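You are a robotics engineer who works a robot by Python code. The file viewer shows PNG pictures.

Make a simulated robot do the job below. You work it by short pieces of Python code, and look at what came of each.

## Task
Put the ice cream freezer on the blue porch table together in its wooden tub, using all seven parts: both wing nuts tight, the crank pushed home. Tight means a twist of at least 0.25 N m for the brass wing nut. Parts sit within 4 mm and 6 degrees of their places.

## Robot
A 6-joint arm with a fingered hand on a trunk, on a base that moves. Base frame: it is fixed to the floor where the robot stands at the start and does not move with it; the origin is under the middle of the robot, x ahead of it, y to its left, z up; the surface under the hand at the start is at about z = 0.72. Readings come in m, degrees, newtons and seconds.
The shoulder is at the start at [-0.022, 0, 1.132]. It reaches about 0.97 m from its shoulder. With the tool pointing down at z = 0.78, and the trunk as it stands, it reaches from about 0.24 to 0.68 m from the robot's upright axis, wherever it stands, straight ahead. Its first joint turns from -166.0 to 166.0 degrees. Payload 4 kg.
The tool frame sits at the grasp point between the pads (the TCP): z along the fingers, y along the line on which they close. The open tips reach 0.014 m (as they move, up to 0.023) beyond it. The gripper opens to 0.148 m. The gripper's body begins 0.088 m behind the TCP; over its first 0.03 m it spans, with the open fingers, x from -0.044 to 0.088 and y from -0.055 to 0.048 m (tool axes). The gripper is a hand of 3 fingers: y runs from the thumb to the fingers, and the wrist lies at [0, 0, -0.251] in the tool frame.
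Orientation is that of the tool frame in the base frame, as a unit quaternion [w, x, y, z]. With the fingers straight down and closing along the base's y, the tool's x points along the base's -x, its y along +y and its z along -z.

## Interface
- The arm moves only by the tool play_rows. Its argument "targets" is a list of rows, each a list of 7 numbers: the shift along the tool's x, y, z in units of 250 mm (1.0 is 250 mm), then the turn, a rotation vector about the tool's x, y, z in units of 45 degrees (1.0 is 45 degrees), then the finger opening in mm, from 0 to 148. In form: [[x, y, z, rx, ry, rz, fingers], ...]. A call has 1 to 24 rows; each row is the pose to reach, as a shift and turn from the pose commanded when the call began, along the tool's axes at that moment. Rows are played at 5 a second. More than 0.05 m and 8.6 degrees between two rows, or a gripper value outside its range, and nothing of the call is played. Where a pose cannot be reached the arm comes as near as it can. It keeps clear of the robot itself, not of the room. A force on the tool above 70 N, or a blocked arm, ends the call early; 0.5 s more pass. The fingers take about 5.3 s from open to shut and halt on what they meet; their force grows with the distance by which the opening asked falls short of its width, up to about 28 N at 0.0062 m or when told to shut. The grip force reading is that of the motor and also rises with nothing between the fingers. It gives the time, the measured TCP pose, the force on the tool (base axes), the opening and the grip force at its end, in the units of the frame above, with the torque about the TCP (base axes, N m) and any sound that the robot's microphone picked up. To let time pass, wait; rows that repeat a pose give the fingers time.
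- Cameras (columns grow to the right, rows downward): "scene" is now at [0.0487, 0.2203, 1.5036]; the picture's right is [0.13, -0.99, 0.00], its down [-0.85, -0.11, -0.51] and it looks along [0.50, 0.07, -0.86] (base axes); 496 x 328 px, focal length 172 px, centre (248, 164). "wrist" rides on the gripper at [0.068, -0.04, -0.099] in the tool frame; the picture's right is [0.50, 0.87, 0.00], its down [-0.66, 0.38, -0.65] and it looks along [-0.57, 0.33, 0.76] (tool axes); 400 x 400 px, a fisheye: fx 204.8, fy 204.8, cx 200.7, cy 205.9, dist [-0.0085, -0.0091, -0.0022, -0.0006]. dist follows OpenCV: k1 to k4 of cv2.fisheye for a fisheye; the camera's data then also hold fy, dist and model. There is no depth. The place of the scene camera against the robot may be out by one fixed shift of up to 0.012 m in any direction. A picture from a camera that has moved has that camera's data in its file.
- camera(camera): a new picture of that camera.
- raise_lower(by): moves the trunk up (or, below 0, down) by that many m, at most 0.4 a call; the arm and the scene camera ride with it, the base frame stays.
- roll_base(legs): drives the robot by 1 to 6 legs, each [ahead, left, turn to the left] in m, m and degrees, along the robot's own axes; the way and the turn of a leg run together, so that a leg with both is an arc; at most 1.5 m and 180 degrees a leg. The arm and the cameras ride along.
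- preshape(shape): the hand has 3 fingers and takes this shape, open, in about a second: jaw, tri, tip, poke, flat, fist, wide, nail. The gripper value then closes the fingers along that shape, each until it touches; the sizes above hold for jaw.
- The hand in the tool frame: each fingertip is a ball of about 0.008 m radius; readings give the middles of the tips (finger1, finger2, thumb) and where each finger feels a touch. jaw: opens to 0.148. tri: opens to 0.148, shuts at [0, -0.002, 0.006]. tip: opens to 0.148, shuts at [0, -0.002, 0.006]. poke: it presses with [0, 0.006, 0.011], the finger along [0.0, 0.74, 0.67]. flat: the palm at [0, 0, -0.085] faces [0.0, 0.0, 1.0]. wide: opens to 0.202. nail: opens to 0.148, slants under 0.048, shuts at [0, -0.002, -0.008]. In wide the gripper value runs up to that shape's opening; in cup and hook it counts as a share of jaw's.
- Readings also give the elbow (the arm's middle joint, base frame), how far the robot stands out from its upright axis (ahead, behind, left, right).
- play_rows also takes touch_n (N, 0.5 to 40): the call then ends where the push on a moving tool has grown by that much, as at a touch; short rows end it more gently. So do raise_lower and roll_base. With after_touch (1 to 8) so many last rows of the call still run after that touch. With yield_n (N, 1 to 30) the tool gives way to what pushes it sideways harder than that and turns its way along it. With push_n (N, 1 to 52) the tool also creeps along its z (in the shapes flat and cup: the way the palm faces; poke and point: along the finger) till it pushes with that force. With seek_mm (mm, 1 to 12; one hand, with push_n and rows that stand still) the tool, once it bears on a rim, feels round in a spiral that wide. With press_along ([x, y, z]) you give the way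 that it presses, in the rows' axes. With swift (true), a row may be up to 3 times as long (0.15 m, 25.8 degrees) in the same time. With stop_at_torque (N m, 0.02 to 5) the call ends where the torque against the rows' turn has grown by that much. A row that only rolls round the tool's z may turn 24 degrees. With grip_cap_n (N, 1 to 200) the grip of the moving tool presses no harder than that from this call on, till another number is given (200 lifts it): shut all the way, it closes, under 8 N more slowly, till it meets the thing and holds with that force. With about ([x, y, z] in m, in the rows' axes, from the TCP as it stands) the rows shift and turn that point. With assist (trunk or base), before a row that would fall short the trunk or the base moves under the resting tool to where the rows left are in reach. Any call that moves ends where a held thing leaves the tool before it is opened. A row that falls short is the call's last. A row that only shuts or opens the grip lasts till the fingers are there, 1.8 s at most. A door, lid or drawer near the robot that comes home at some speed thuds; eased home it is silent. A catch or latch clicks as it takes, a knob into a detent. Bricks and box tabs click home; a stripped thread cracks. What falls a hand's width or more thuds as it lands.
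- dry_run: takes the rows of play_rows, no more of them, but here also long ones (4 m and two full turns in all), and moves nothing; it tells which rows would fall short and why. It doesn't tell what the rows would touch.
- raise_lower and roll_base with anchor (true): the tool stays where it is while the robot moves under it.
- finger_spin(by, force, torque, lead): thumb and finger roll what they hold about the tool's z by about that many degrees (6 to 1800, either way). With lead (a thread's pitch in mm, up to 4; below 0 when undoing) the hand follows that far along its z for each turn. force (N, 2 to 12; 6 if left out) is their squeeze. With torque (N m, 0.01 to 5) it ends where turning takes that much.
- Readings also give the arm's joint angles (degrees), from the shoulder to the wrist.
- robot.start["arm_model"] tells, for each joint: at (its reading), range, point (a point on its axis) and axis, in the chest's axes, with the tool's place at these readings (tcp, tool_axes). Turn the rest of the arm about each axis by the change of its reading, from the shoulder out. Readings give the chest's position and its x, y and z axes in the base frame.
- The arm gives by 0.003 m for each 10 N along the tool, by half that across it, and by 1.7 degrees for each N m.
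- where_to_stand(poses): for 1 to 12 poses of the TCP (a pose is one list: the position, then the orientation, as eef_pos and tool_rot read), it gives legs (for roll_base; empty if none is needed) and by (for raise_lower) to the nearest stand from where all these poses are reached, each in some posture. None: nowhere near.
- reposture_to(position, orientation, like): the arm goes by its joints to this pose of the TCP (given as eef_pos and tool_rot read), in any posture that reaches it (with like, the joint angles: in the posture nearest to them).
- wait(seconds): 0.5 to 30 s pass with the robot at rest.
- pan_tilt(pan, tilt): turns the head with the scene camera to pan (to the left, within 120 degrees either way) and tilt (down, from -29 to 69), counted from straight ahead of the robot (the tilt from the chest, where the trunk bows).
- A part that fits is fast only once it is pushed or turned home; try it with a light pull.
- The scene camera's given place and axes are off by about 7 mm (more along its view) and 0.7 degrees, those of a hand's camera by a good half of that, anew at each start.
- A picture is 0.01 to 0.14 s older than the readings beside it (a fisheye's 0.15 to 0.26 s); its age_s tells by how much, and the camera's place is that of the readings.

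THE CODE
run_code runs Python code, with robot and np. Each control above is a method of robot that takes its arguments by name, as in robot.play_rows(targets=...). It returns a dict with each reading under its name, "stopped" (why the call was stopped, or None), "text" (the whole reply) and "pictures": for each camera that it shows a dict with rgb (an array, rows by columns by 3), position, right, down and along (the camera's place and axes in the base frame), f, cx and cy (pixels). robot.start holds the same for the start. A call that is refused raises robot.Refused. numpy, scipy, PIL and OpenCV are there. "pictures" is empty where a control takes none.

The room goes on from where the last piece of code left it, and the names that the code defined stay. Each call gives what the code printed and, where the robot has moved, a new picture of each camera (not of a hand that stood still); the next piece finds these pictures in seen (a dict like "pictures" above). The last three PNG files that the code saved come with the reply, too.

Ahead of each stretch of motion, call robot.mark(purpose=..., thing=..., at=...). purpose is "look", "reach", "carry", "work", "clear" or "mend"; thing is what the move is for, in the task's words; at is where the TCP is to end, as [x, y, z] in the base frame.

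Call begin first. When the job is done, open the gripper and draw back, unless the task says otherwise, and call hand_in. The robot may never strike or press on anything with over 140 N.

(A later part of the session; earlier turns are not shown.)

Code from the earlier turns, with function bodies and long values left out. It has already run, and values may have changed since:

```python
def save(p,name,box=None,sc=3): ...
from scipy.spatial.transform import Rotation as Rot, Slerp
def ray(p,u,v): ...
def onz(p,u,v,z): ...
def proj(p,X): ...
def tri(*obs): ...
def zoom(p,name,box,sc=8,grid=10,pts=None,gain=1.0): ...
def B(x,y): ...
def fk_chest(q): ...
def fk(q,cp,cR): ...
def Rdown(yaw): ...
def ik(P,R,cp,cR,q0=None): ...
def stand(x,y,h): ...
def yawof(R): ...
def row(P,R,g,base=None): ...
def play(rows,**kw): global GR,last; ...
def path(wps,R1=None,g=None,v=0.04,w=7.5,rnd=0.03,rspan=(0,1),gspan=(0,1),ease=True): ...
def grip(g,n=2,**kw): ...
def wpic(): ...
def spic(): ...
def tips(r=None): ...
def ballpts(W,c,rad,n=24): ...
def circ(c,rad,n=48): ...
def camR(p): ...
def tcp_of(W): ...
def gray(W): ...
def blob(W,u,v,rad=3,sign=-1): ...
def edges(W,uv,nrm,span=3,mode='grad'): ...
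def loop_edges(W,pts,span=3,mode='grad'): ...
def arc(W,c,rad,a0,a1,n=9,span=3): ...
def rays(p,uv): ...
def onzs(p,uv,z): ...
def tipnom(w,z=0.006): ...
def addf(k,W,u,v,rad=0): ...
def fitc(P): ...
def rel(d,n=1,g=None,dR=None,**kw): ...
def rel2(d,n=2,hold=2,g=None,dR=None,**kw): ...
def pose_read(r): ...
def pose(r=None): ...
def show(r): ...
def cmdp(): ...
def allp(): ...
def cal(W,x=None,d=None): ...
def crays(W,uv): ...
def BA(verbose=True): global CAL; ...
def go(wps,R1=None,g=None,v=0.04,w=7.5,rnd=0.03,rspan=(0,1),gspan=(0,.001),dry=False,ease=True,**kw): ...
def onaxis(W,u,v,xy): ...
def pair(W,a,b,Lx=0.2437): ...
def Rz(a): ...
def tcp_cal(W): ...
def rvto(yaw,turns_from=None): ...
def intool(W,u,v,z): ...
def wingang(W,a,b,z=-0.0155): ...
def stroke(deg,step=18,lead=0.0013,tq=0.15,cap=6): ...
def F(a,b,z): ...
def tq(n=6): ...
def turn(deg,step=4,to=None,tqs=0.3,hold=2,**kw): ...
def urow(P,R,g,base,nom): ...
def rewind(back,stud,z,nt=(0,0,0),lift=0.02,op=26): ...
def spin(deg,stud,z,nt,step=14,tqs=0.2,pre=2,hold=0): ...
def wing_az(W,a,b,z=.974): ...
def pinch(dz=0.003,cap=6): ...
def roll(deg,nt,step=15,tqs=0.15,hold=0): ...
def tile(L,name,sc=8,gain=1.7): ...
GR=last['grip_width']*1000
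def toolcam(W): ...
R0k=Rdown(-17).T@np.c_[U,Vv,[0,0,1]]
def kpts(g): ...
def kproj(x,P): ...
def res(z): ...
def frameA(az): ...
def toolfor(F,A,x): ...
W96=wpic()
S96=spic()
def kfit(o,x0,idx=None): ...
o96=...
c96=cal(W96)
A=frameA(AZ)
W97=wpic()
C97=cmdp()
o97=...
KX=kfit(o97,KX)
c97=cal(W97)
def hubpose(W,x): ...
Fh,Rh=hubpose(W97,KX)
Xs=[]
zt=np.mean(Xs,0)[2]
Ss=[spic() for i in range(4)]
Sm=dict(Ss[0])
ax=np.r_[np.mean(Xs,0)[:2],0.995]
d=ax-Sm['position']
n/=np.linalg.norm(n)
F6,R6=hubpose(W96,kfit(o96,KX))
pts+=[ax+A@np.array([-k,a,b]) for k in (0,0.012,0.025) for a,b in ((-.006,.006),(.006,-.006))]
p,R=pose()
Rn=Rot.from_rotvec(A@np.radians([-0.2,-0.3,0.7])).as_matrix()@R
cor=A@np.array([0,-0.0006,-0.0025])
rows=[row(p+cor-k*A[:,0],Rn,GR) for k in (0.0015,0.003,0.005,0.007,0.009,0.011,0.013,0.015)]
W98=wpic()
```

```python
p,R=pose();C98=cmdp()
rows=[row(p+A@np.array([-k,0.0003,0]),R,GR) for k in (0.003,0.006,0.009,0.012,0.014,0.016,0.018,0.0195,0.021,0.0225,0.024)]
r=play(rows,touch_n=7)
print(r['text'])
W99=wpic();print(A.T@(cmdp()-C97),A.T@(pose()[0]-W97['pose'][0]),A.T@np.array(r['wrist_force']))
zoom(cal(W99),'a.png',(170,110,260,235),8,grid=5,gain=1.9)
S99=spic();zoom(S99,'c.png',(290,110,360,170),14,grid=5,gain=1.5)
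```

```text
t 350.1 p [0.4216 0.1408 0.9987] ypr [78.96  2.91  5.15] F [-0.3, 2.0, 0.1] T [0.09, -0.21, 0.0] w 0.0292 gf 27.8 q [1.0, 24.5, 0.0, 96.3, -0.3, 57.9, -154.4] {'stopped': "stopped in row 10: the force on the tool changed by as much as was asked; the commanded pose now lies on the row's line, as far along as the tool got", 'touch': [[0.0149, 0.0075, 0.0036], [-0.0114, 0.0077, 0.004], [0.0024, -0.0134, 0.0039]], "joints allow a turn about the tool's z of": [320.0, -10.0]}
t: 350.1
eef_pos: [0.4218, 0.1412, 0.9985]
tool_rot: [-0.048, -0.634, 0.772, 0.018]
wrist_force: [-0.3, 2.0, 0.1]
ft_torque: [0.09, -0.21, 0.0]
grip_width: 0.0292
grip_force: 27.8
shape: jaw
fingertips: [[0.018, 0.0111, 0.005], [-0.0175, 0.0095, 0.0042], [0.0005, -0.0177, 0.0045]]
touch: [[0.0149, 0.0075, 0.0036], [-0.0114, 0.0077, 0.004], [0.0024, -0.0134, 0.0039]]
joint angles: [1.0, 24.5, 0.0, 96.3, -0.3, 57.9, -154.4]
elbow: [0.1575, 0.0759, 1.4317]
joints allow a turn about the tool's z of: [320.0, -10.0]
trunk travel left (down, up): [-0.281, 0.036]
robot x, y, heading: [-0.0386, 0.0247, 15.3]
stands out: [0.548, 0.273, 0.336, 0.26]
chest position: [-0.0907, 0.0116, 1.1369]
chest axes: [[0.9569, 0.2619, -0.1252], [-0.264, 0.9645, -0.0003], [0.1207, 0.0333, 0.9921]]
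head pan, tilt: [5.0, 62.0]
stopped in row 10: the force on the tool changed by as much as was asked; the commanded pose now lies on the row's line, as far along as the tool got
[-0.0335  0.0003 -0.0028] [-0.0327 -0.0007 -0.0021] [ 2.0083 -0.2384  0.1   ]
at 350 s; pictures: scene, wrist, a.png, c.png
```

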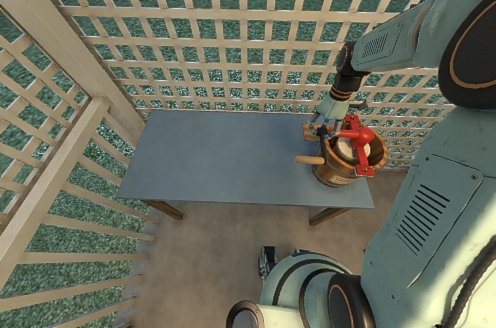

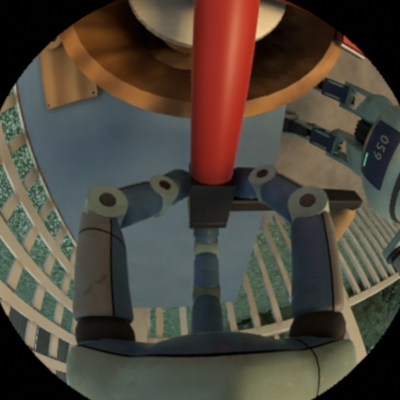

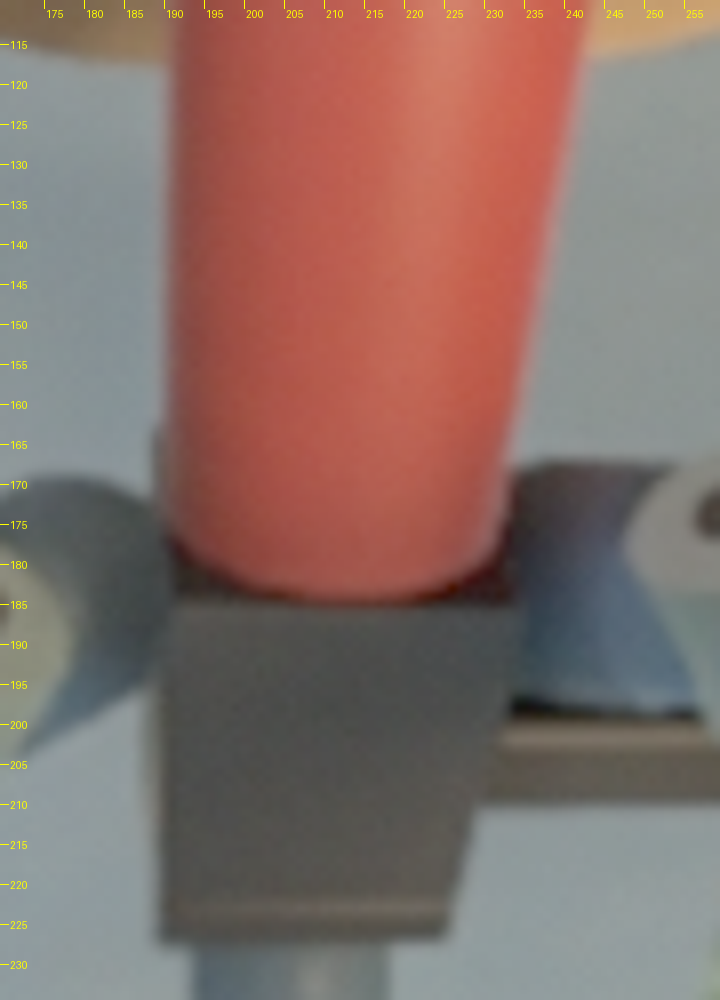

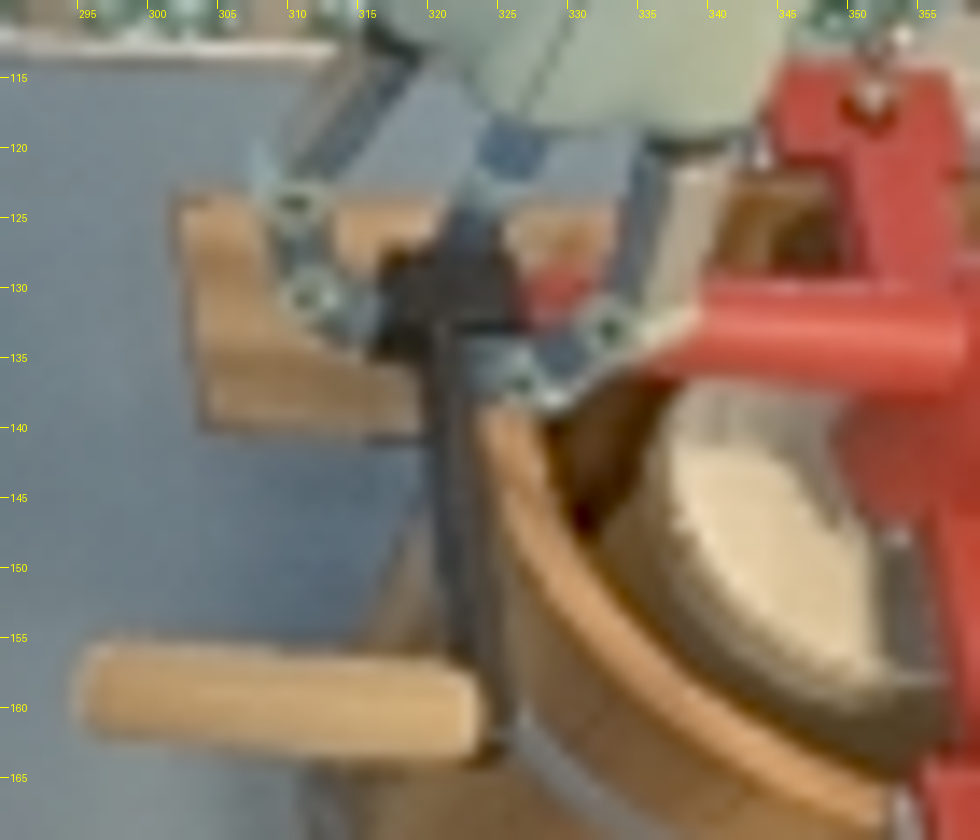

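```python
r=rel2(-0.002*A[:,0],n=2,hold=3)
print(A.T@np.array(r['mean force']),[k for k in r if 'sound' in k or 'heard' in k])
W100=wpic();print(A.T@(cmdp()-C97),A.T@(pose()[0]-W97['pose'][0]))
tile([(W99,(180,150,245,235)),(W100,(180,150,245,235))],'a.png',9,gain=1.9)
S100=spic();tile([(S99,(300,100,395,195)),(S100,(300,100,395,195))],'b.png',7,gain=1.3)
```

```text
t 351.6 p [0.4216 0.14   0.9984] ypr [78.97  2.85  5.19] F [-2.7, 7.3, 2.7] T [0.09, -0.19, 0.0] w 0.0293 gf 28.5 q [1.2, 24.6, 0.0, 96.2, -0.2, 57.9, -154.6] {'stopped': None, 'mean force': [-2.79, 7.04, 2.37], 'touch': [[0.0147, 0.0085, 0.0036], [-0.0131, 0.0081, 0.0037], [0.0021, -0.0125, 0.0037]], "joints allow a turn about the tool's z of": [320.0, -10.0]}
[7.5267 0.8334 2.37  ] []
[-0.0355  0.0002 -0.0027] [-0.0334 -0.0004 -0.0025]
at 352 s; pictures: scene, wrist, a.png, b.png
```

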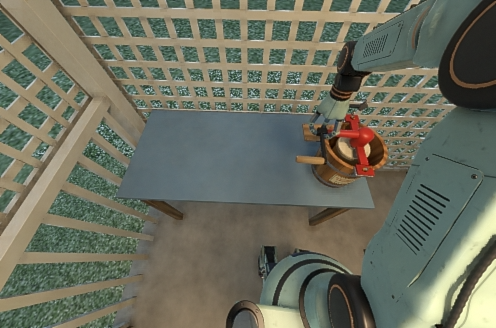

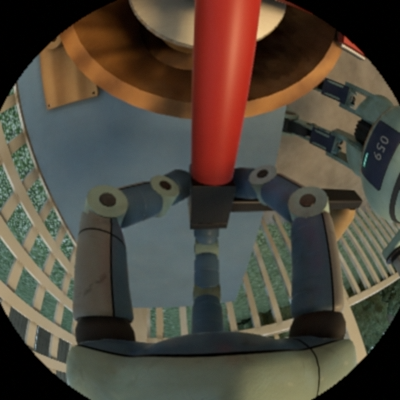

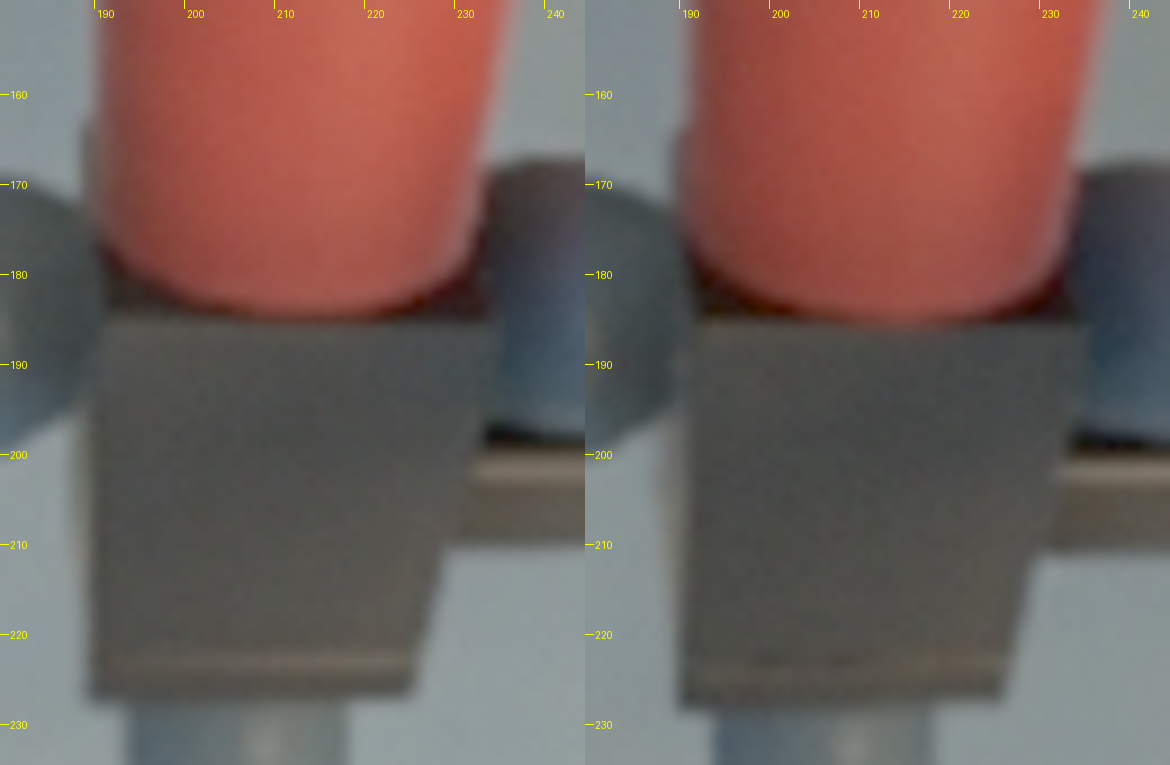

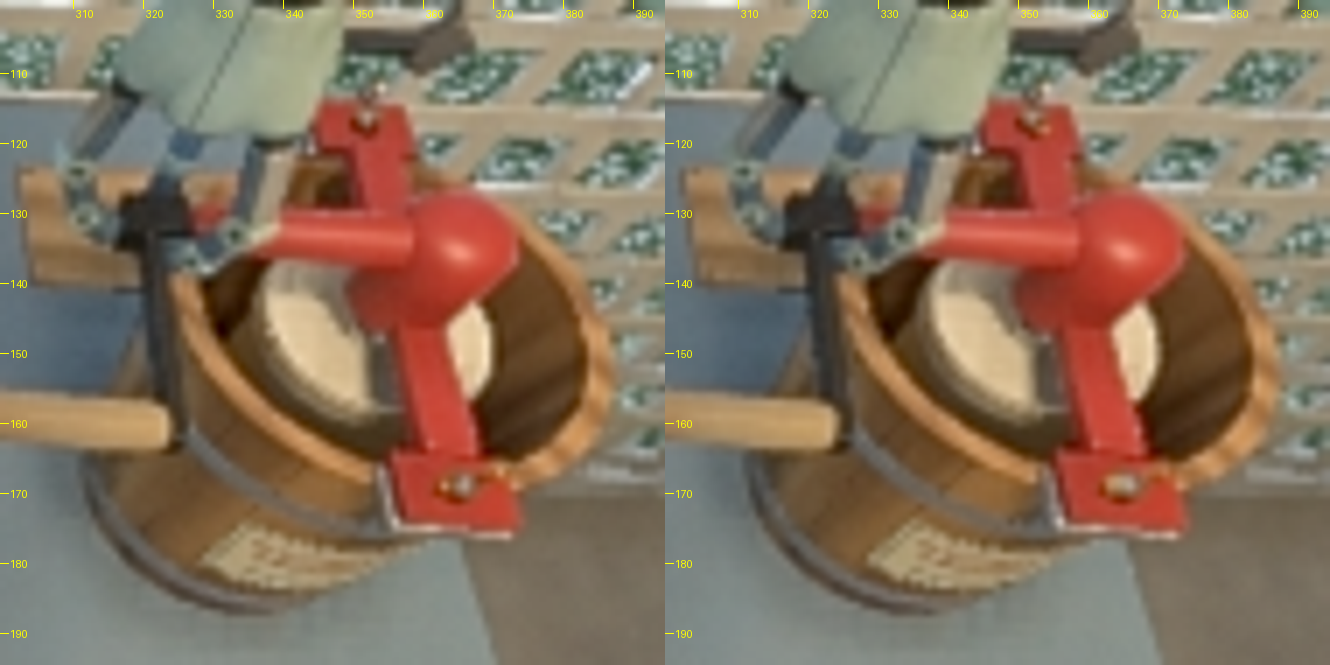

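```python
r=rel2(-0.0018*A[:,0]+[0,0,0.0004],n=2,hold=3)
print(A.T@np.array(r['mean force']))
W101=wpic();print(A.T@(cmdp()-C97),A.T@(pose()[0]-W97['pose'][0]))
tile([(W100,(180,150,245,235)),(W101,(180,150,245,235))],'a.png',9,gain=1.9)
S101=spic();tile([(S100,(300,100,395,195)),(S101,(300,100,395,195))],'b.png',7,gain=1.3)
```

```text
t 353.1 p [0.4213 0.1404 0.9987] ypr [79.08  2.79  5.19] F [-1.8, 11.2, 0.1] T [0.15, -0.18, 0.05] w 0.0291 gf 28.1 q [1.3, 24.5, 0.0, 96.3, -0.1, 57.9, -154.9] {'stopped': None, 'mean force': [-2.26, 11.18, 0.19], 'touch': [[0.0145, 0.0075, 0.0045], [-0.0129, 0.008, 0.0046], [0.0027, -0.0128, 0.0045]], "joints allow a turn about the tool's z of": [320.0, -10.0]}
[11.3801 -0.7702  0.19  ]
[-0.0375 -0.0001 -0.0026] [-0.033  -0.0003 -0.0021]
at 353 s; pictures: scene, wrist, a.png, b.png
```

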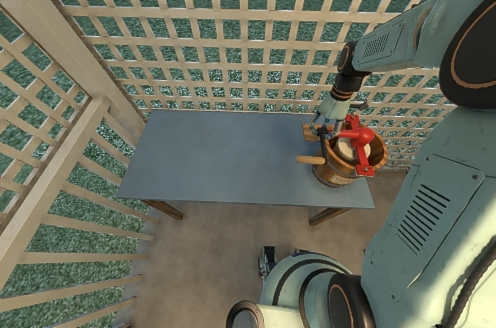

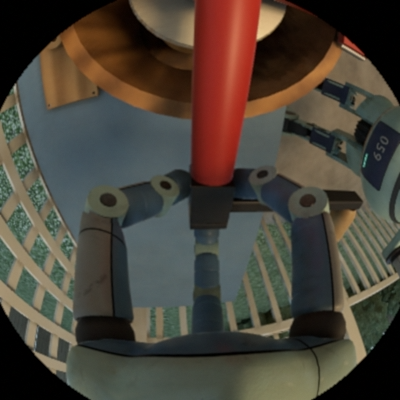

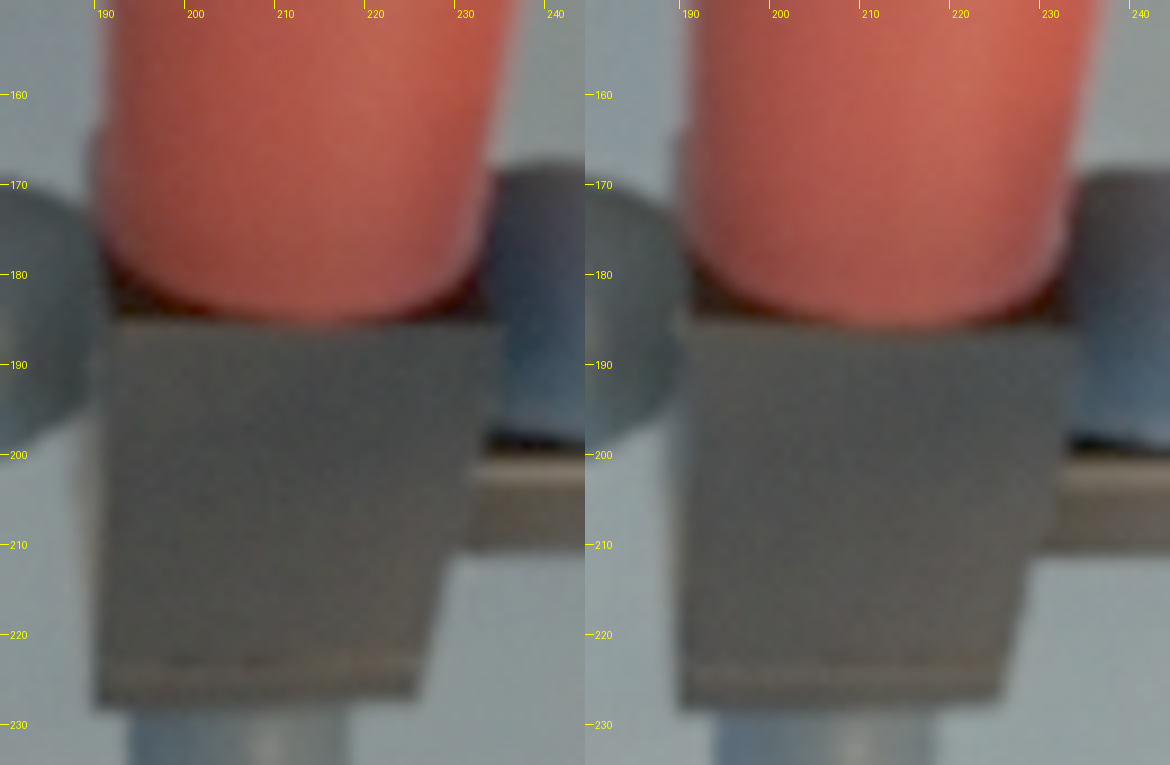

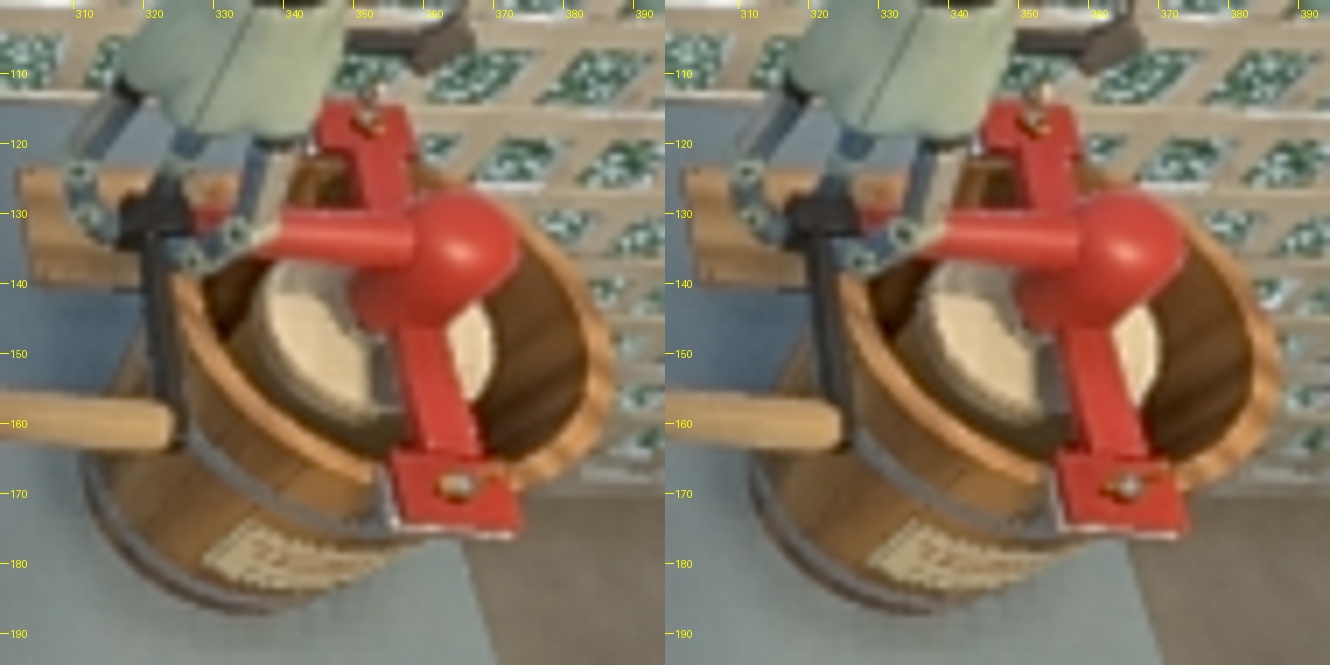

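```python
r=rel2(0.0066*A[:,0],n=4,hold=3)
print(A.T@np.array(r['mean force']))
W102=wpic();print(A.T@(cmdp()-C97),A.T@(pose()[0]-W97['pose'][0]))
tile([(W101,(180,150,245,235)),(W102,(180,150,245,235))],'a.png',9,gain=1.9)
```

```text
t 355.0 p [0.4207 0.1419 0.9988] ypr [78.85  3.04  5.19] F [-2.1, -0.8, -0.4] T [0.04, -0.2, -0.06] w 0.0295 gf 28.6 q [0.8, 24.6, 0.0, 96.2, -0.4, 58.0, -154.0] {'stopped': None, 'mean force': [-2.02, -2.16, -0.45], 'touch': [[0.0161, 0.0083, 0.0042], [-0.0125, 0.008, 0.0042], [0.0021, -0.0142, 0.0039]], "joints allow a turn about the tool's z of": [320.0, -10.0]}
[-1.5504  2.5184 -0.45  ]
[-0.031   0.0001 -0.0026] [-0.0314 -0.0001 -0.002 ]
at 355 s; pictures: scene, wrist, a.png
```

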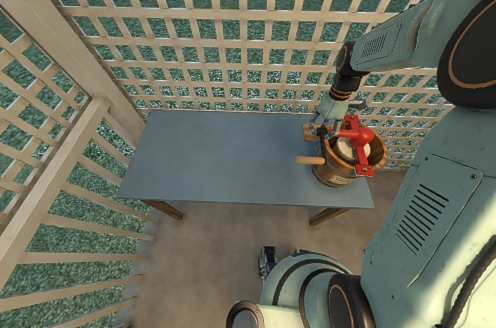

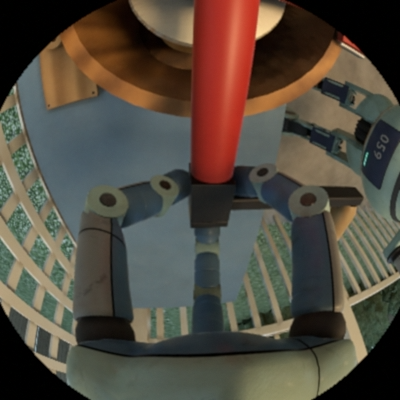

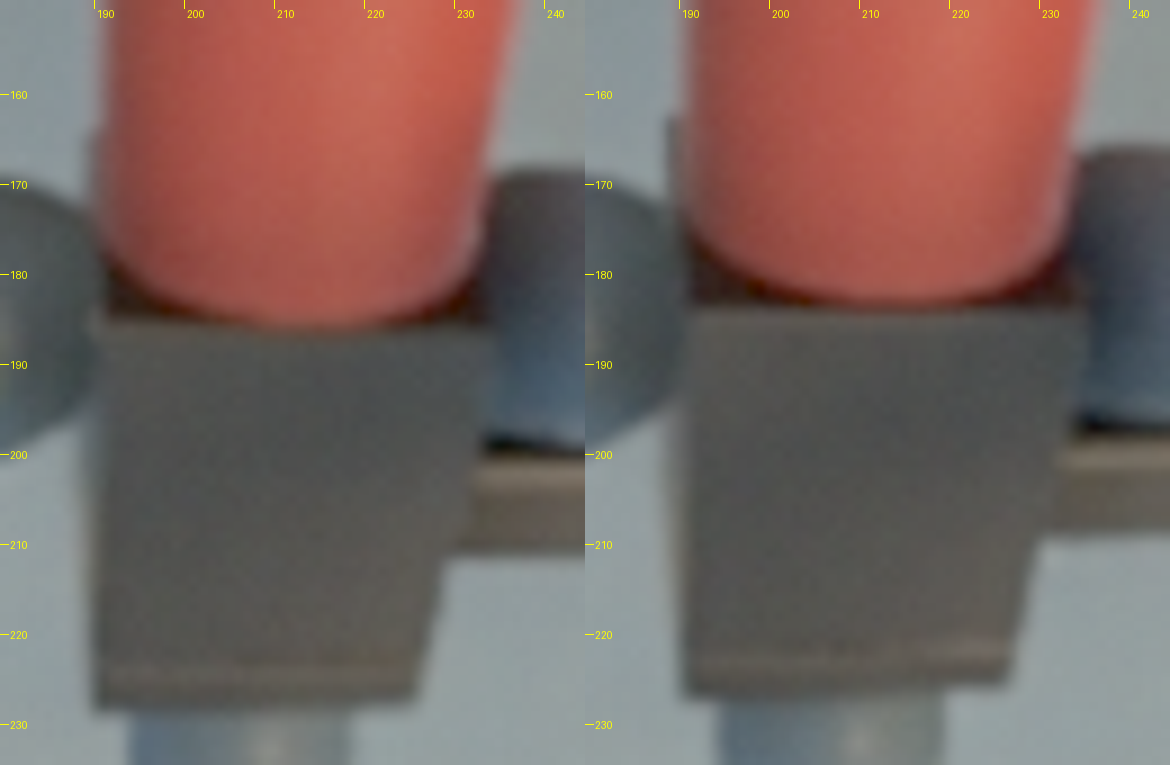

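```python
r=rel2(0.002*A[:,0]+0.0005*A[:,1],n=2,hold=3)
print(A.T@np.array(r['mean force']))
W103=wpic();print(A.T@(cmdp()-C97),A.T@(pose()[0]-W97['pose'][0]))
tile([(W102,(180,150,245,235)),(W103,(180,150,245,235))],'a.png',9,gain=1.9)
```

```text
t 356.5 p [0.4198 0.1435 0.9986] ypr [78.95  2.96  5.15] F [-1.4, -2.0, -1.2] T [0.06, -0.2, -0.04] w 0.0293 gf 28.3 q [0.7, 24.5, 0.0, 96.4, -0.4, 57.9, -153.9] {'stopped': None, 'mean force': [-0.42, -2.02, -0.53], 'touch': [[0.0168, 0.0072, 0.004], [-0.0106, 0.0083, 0.0043], [0.0021, -0.0145, 0.0047]], "joints allow a turn about the tool's z of": [320.0, -10.0]}
[-1.8376  0.9381 -0.53  ]
[-0.0294  0.0008 -0.0022] [-0.0296  0.0003 -0.0022]
at 356 s; pictures: scene, wrist, a.png
```

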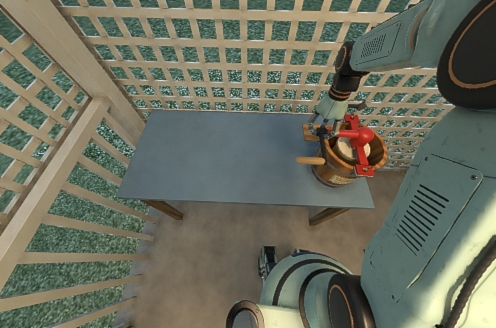

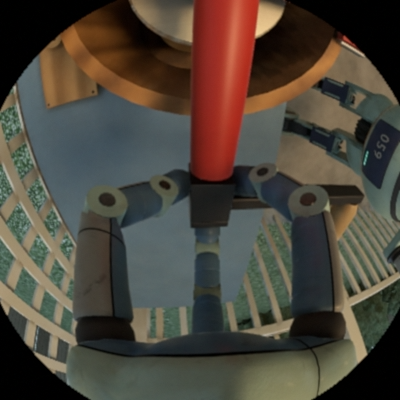

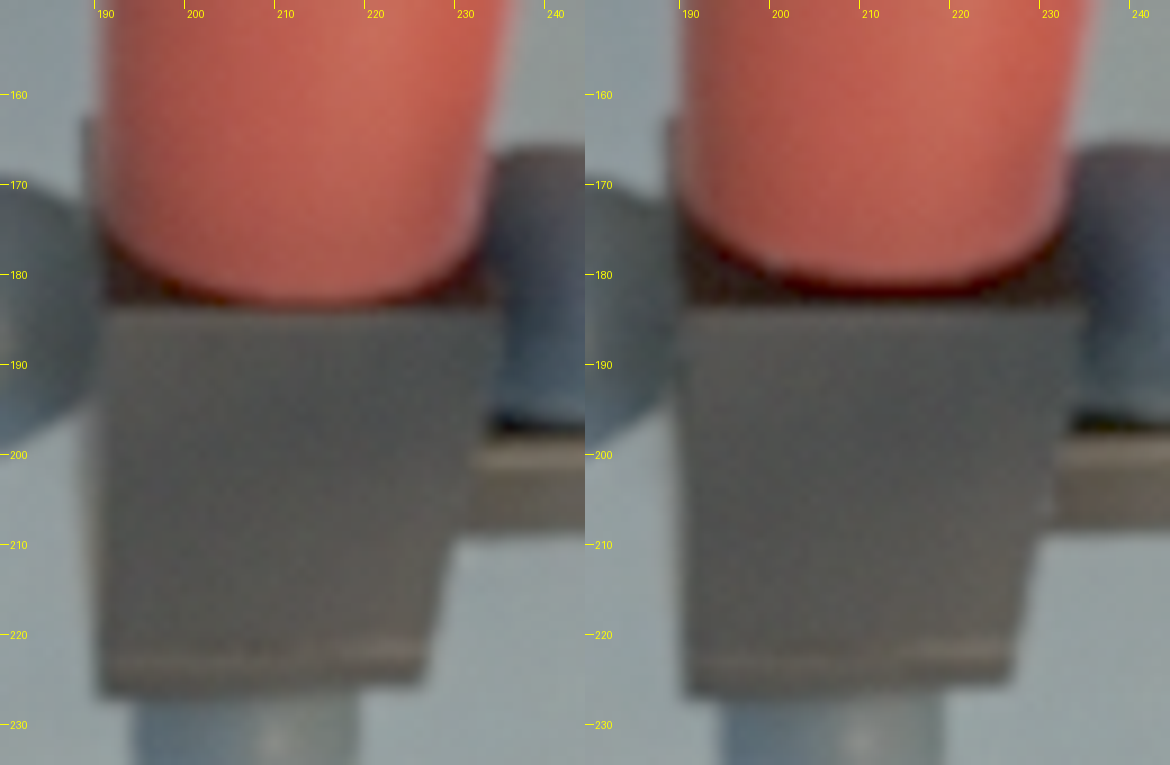

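```python
p,R=pose()
robot.mark(purpose="work",thing="crank",at=[float(x) for x in p+0.032*A[:,0]])
r=play([row(p+A@np.array([k,0,0]),R,GR) for k in (0.003,0.008,0.014,0.020,0.026,0.030,0.032)])
W104=wpic();print(A.T@(cmdp()-C97),A.T@(pose()[0]-W97['pose'][0]))
tile([(W97,(180,110,245,235)),(W104,(180,110,245,235))],'a.png',8,gain=1.9)
tile([(W104,(180,155,240,235)),(W104,(320,175,380,235))],'b.png',10,gain=2)
```

```text
t 358.4 p [0.4123 0.1752 0.9995] ypr [79.    3.02  5.15] F [0.1, 0.2, -1.4] T [0.0, -0.16, 0.0] w 0.0294 gf 28.1 q [-3.1, 24.6, 0.0, 96.0, -0.6, 58.2, -150.2] {'stopped': None, 'touch': [[0.0141, 0.0076, 0.004], [-0.0122, 0.0077, 0.0037], [0.0022, -0.0139, 0.0034]], "joints allow a turn about the tool's z of": [320.0, -20.0]}
[ 0.0028  0.0009 -0.0022] [ 0.003  -0.0007 -0.0013]
at 358 s; pictures: scene, wrist, a.png, b.png
```

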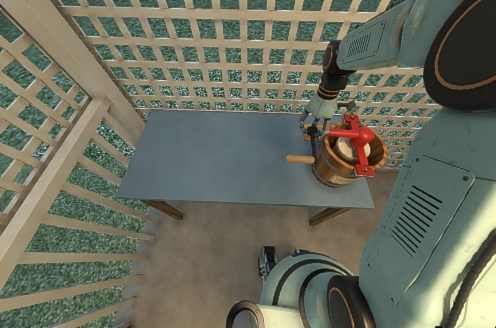

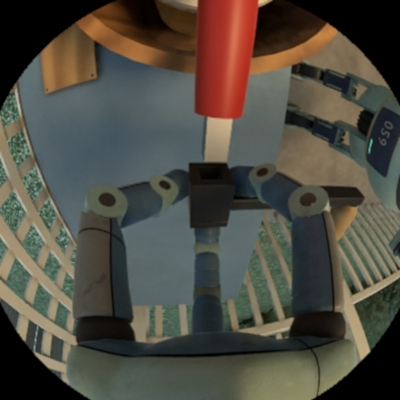

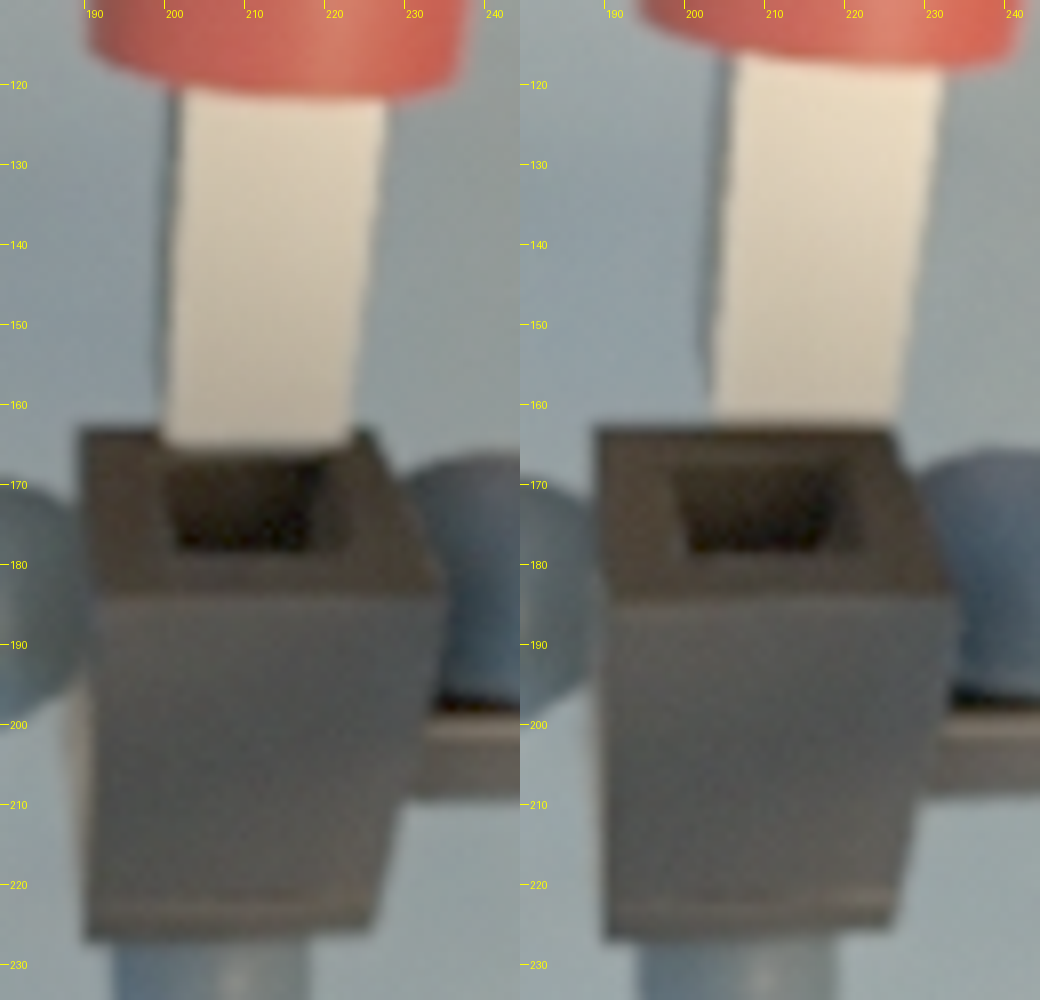

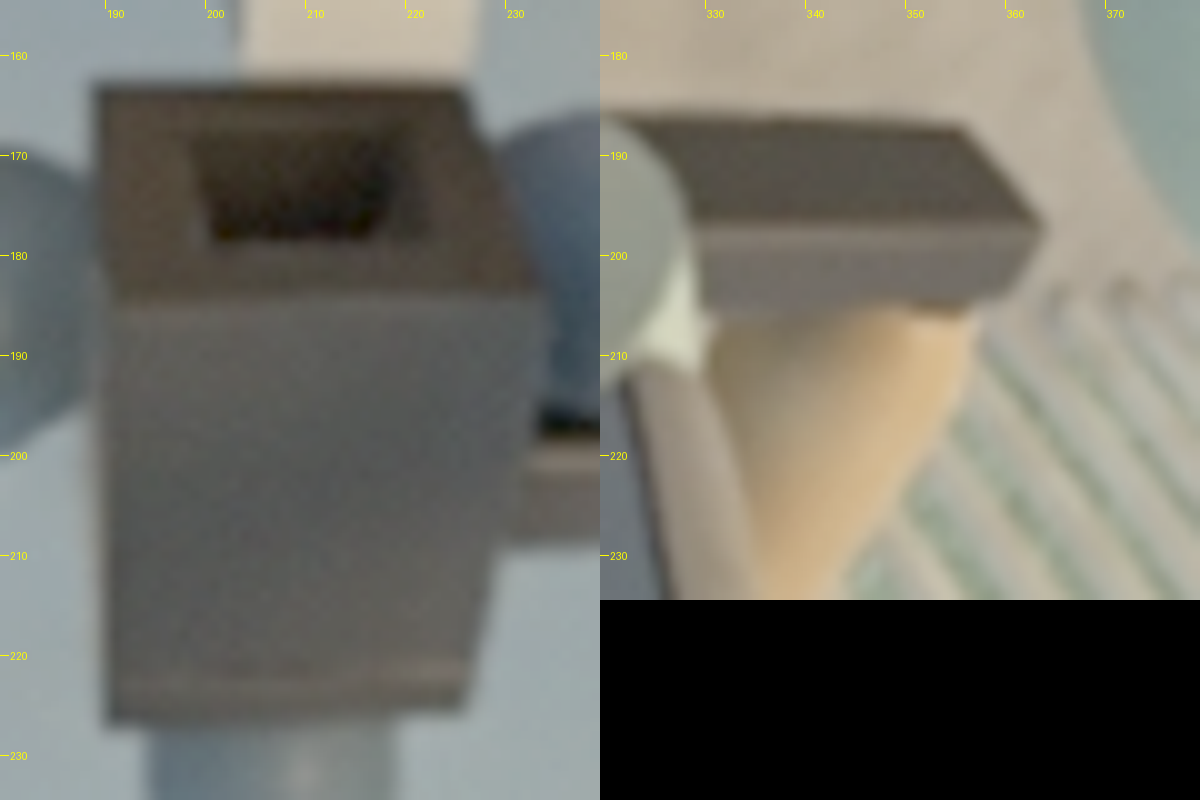

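```python
o104=np.array([(190.3,184.7),(234.5,183.5),(188.6,162.8),(226.0,163.0),(189.7,227.3),(226,225.6),(355.6,186.5),(364.3,196.8),(361.2,203.8)])
KX=kfit(o104,KX)
Fh,Rh=hubpose(W104,KX);print(Fh,np.degrees(Rot.from_matrix(A.T@Rh).as_rotvec()))
c=cal(W104)
for dz in (0.004,0.0065):
  for px in [(206.3,118),(232.3,120),(203.4,161),(226.9,161)]:
    print(px,A.T@(onz(c,*px,Fh[2]+dz)-Fh))
o98=np.array([(191.8,184.8),(235.5,185.3),(189.1,163.0),(226.5,163.2),(189.4,227.3),(225.5,226.3),(352.6,188.5),(361.2,198.7),(357.7,205.8)])
K8=kfit(o98,KX);F8,R8=hubpose(W98,K8);print(F8,np.degrees(Rot.from_matrix(A.T@R8).as_rotvec()))
for px in [(203.2,152),(227.7,153),(201.3,180.2),(224,180.3)]:
    print(px,A.T@(onz(cal(W98),*px,F8[2]+0.0065)-F8))
```

```text
[-0.  -0.3 -0.4  0.4 -0.1 -0.  -0.1 -0.3  0.1 -0.1  0.6  0.2  0.2  0.2
  0.3 -0.2 -0.6  0.1]
[-0.0174  0.002  -0.0048] [-5.0339  0.4698 -2.4493]
[0.4154 0.158  0.9941] [0.994  0.6834 1.131 ]
(206.3, 118) [-0.0339 -0.0051  0.004 ]
(232.3, 120) [-0.0336  0.0081  0.004 ]
(203.4, 161) [-0.0096 -0.0049  0.004 ]
(226.9, 161) [-0.0099  0.0082  0.004 ]
(206.3, 118) [-0.0346 -0.0055  0.0065]
(232.3, 120) [-0.0343  0.0073  0.0065]
(203.4, 161) [-0.011  -0.0053  0.0065]
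(226.9, 161) [-0.0112  0.0074  0.0065]
[-0.1  0.3 -0.2 -0.2 -0.1 -0.3 -0.1  0.1  0.1  0.1  0.6 -0.1  0.2  0.2
  0.2  0.  -0.5 -0. ]
[-0.0172  0.0025 -0.0044] [-6.0093  1.2844 -4.1272]
[0.4189 0.1412 0.9935] [-0.0185  1.6046 -0.5845]
(203.2, 152) [-0.0166 -0.0063  0.0065]
(227.7, 153) [-0.0163  0.0066  0.0065]
(201.3, 180.2) [ 0.0008 -0.0062  0.0065]
(224, 180.3) [0.0009 0.0068 0.0065]
at 358 s; pictures: none, as the robot has not moved
```

```python
p,R=pose()
robot.mark(purpose="work",thing="crank",at=[float(x) for x in p-0.037*A[:,0]])
Rn=Rot.from_rotvec(A@np.radians([-0.7,-0.6,-0.6])).as_matrix()@R
cor=A@np.array([0,0.0004,0])
rows=[row(p+cor-k*A[:,0],Rn,GR) for k in (0.003,0.006,0.009,0.012,0.015,0.019,0.023,0.027,0.031,0.034,0.036,0.0375)]
r=play(rows,touch_n=7)
W105=wpic();print(A.T@(cmdp()-C97),A.T@(pose()[0]-W97['pose'][0]),A.T@np.array(r['wrist_force']))
tile([(W101,(180,150,245,235)),(W105,(180,150,245,235))],'a.png',9,gain=1.9)
```

```text
t 361.3 p [0.4209 0.1406 0.999 ] ypr [78.56  1.7   4.98] F [0.6, 6.0, -2.6] T [0.11, -0.18, 0.02] w 0.0294 gf 28.6 q [1.6, 23.9, 0.0, 97.2, 1.0, 56.9, -155.3] {'stopped': None, 'touch': [[0.0157, 0.0082, 0.0044], [-0.0119, 0.0081, 0.0043], [0.0025, -0.0139, 0.0044]], "joints allow a turn about the tool's z of": [320.0, -10.0]}
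[-0.0344  0.0007 -0.0022] [-0.0327  0.0001 -0.0018] [ 5.629 -2.162 -2.6  ]
at 361 s; pictures: scene, wrist, a.png
```

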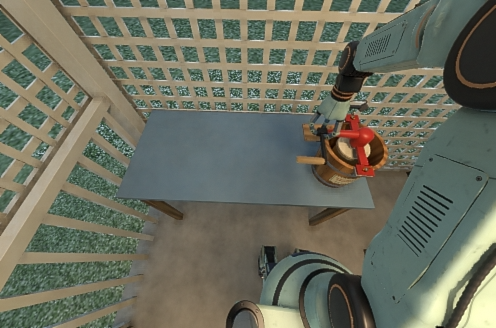

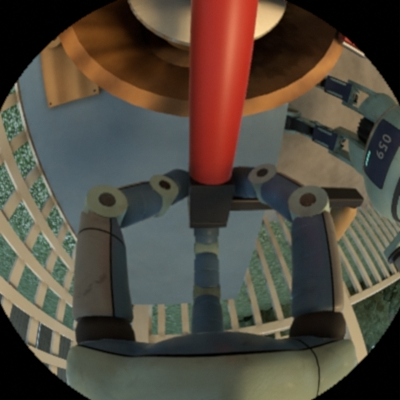

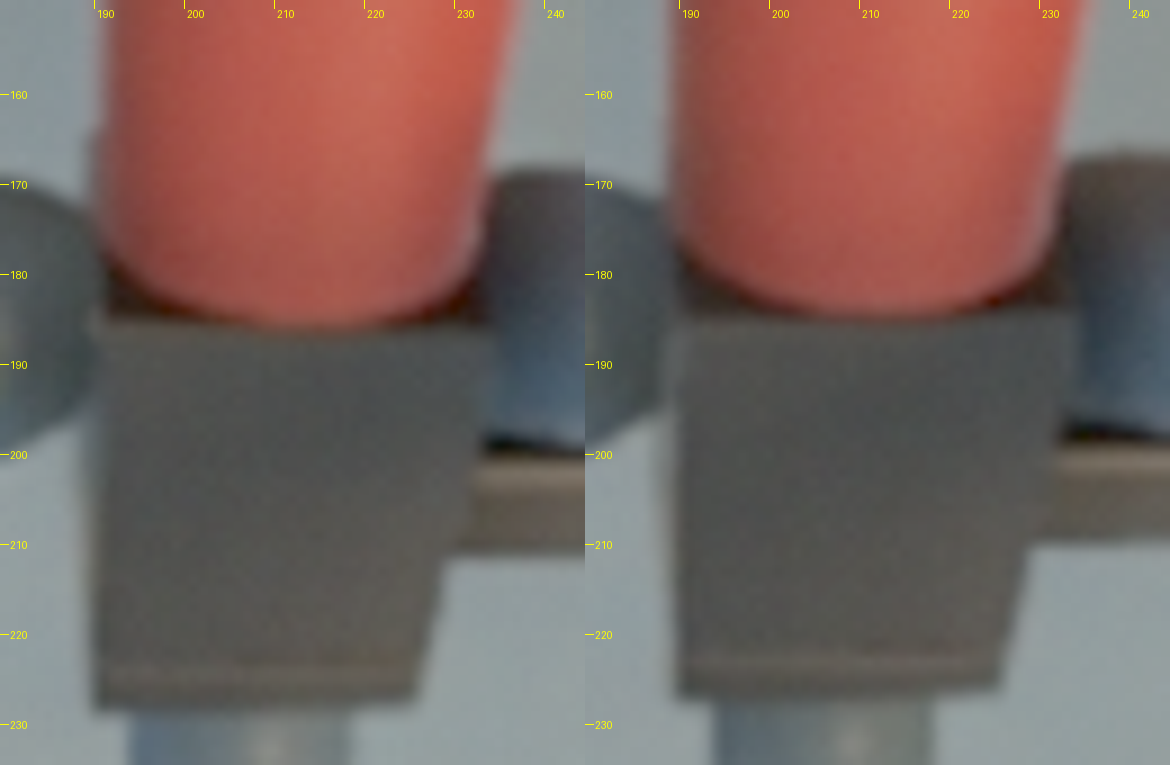

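```python
S105=spic()
r=rel2(A@np.array([-0.006,-0.0004,-0.0002]),n=4,hold=3)
print(A.T@np.array(r['mean force']))
W106=wpic();print(A.T@(cmdp()-C97),A.T@(pose()[0]-W97['pose'][0]))
tile([(W105,(180,150,245,235)),(W106,(180,150,245,235))],'a.png',9,gain=1.9)
S106=spic();tile([(S105,(300,100,395,195)),(S106,(300,100,395,195))],'b.png',7,gain=1.3)
```

```text
t 362.8 p [0.422  0.1396 0.9984] ypr [78.77  1.55  5.12] F [-2.7, 19.3, -1.3] T [0.15, -0.09, 0.19] w 0.0294 gf 28.5 q [2.1, 24.2, 0.0, 96.9, 1.3, 57.0, -156.2] {'stopped': None, 'mean force': [-2.65, 18.48, -0.38], 'touch': [[0.0142, 0.0103, 0.0039], [-0.0145, 0.0079, 0.0042], [0.0021, -0.0135, 0.0045]], "joints allow a turn about the tool's z of": [320.0, -10.0]}
[18.5243 -2.3203 -0.38  ]
[-0.0411  0.0007 -0.0028] [-0.0339 -0.0008 -0.0024]
at 363 s; pictures: scene, wrist, a.png, b.png
```

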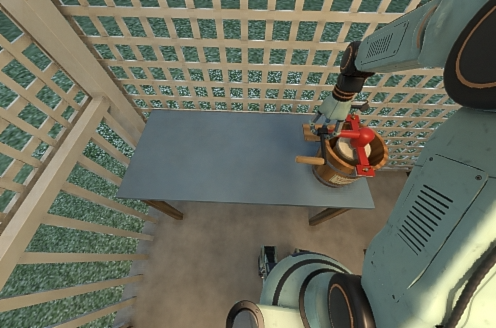

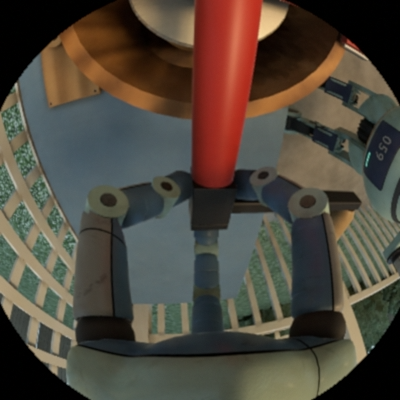

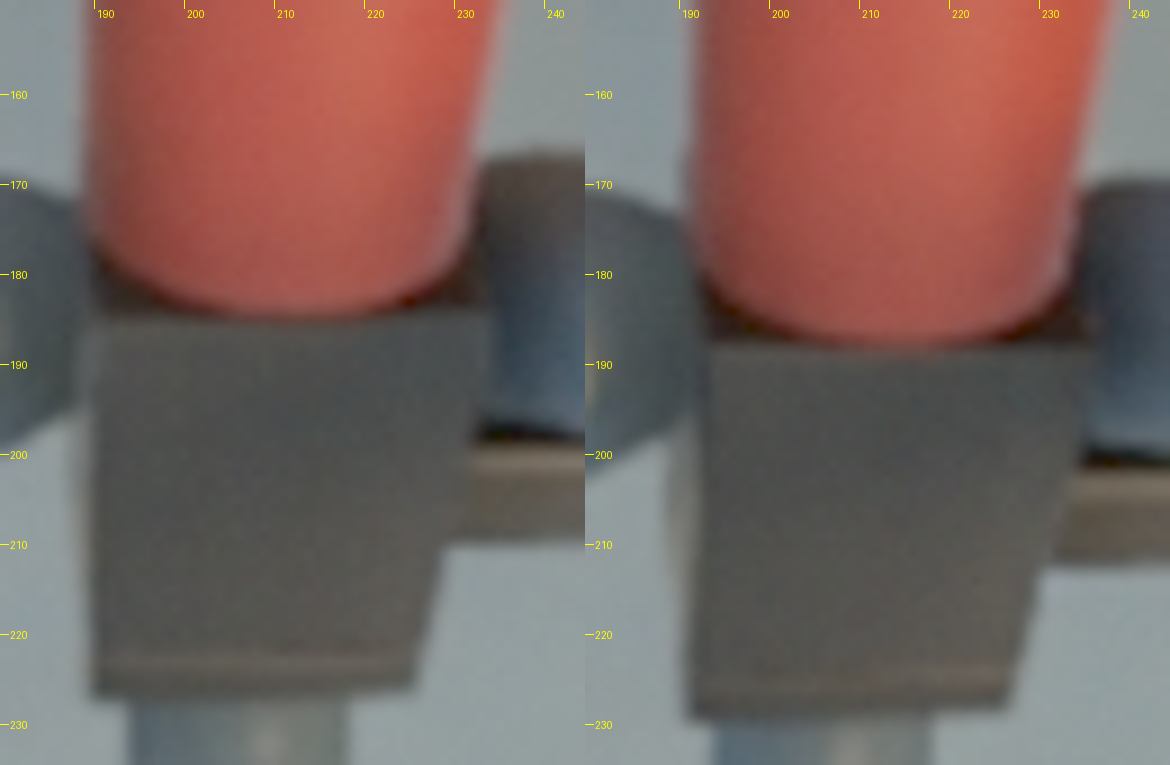

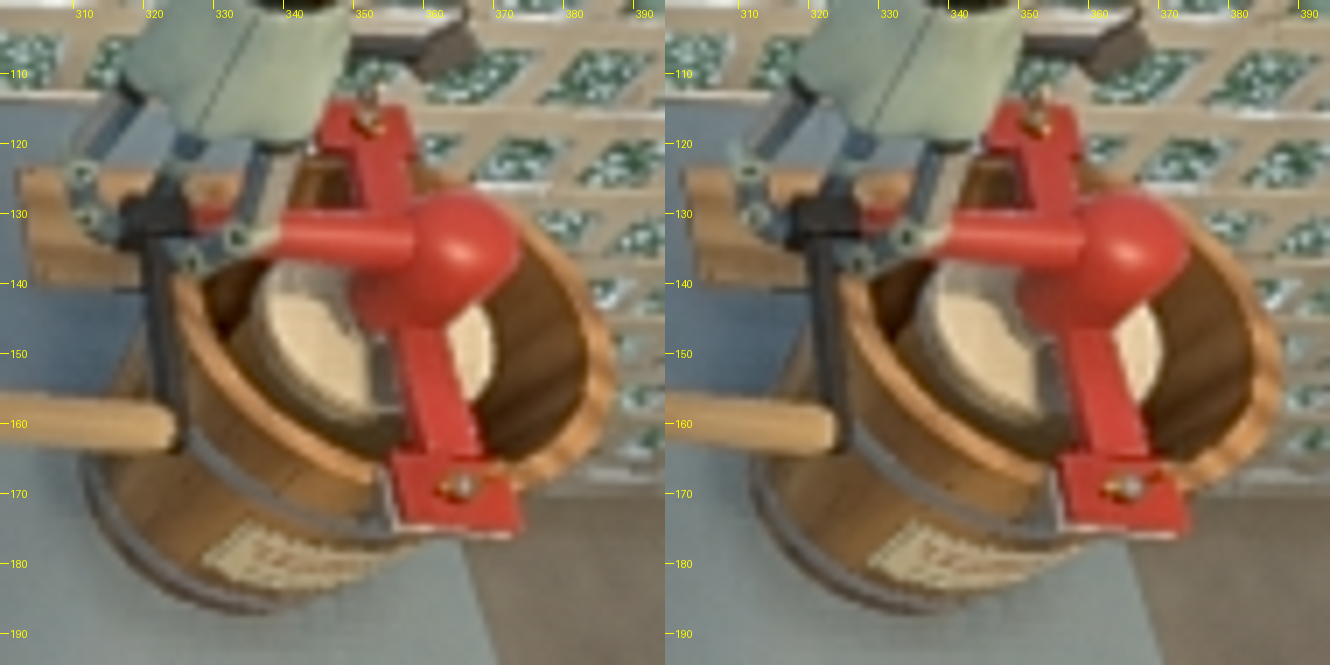

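```python
r=rel2(A@np.array([-0.0025,-0.0005,-0.0003]),n=2,hold=3)
print(A.T@np.array(r['mean force']))
W107=wpic();print(A.T@(cmdp()-C97),A.T@(pose()[0]-W97['pose'][0]))
tile([(W106,(180,150,245,235)),(W107,(180,150,245,235))],'a.png',9,gain=1.9)
S107=spic();tile([(S105,(300,100,395,195)),(S107,(300,100,395,195))],'b.png',7,gain=1.3)
```

```text
t 363.9 p [0.4225 0.1395 0.9985] ypr [78.76  1.48  5.18] F [-3.6, 20.4, -0.7] T [0.14, -0.09, 0.18] w 0.0295 gf 28.5 q [2.2, 24.3, 0.0, 96.6, 1.4, 57.2, -156.4] {'stopped': None, 'mean force': [-4.13, 20.71, -0.6], 'touch': [[0.0143, 0.01, 0.0039], [-0.0139, 0.0094, 0.0035], [0.0025, -0.0115, 0.0025]], "joints allow a turn about the tool's z of": [320.0, -10.0]}
[21.0658 -1.4812 -0.6   ]
[-0.0435 -0.0002 -0.0029] [-0.0341 -0.0012 -0.0023]
at 364 s; pictures: scene, wrist, a.png, b.png
```

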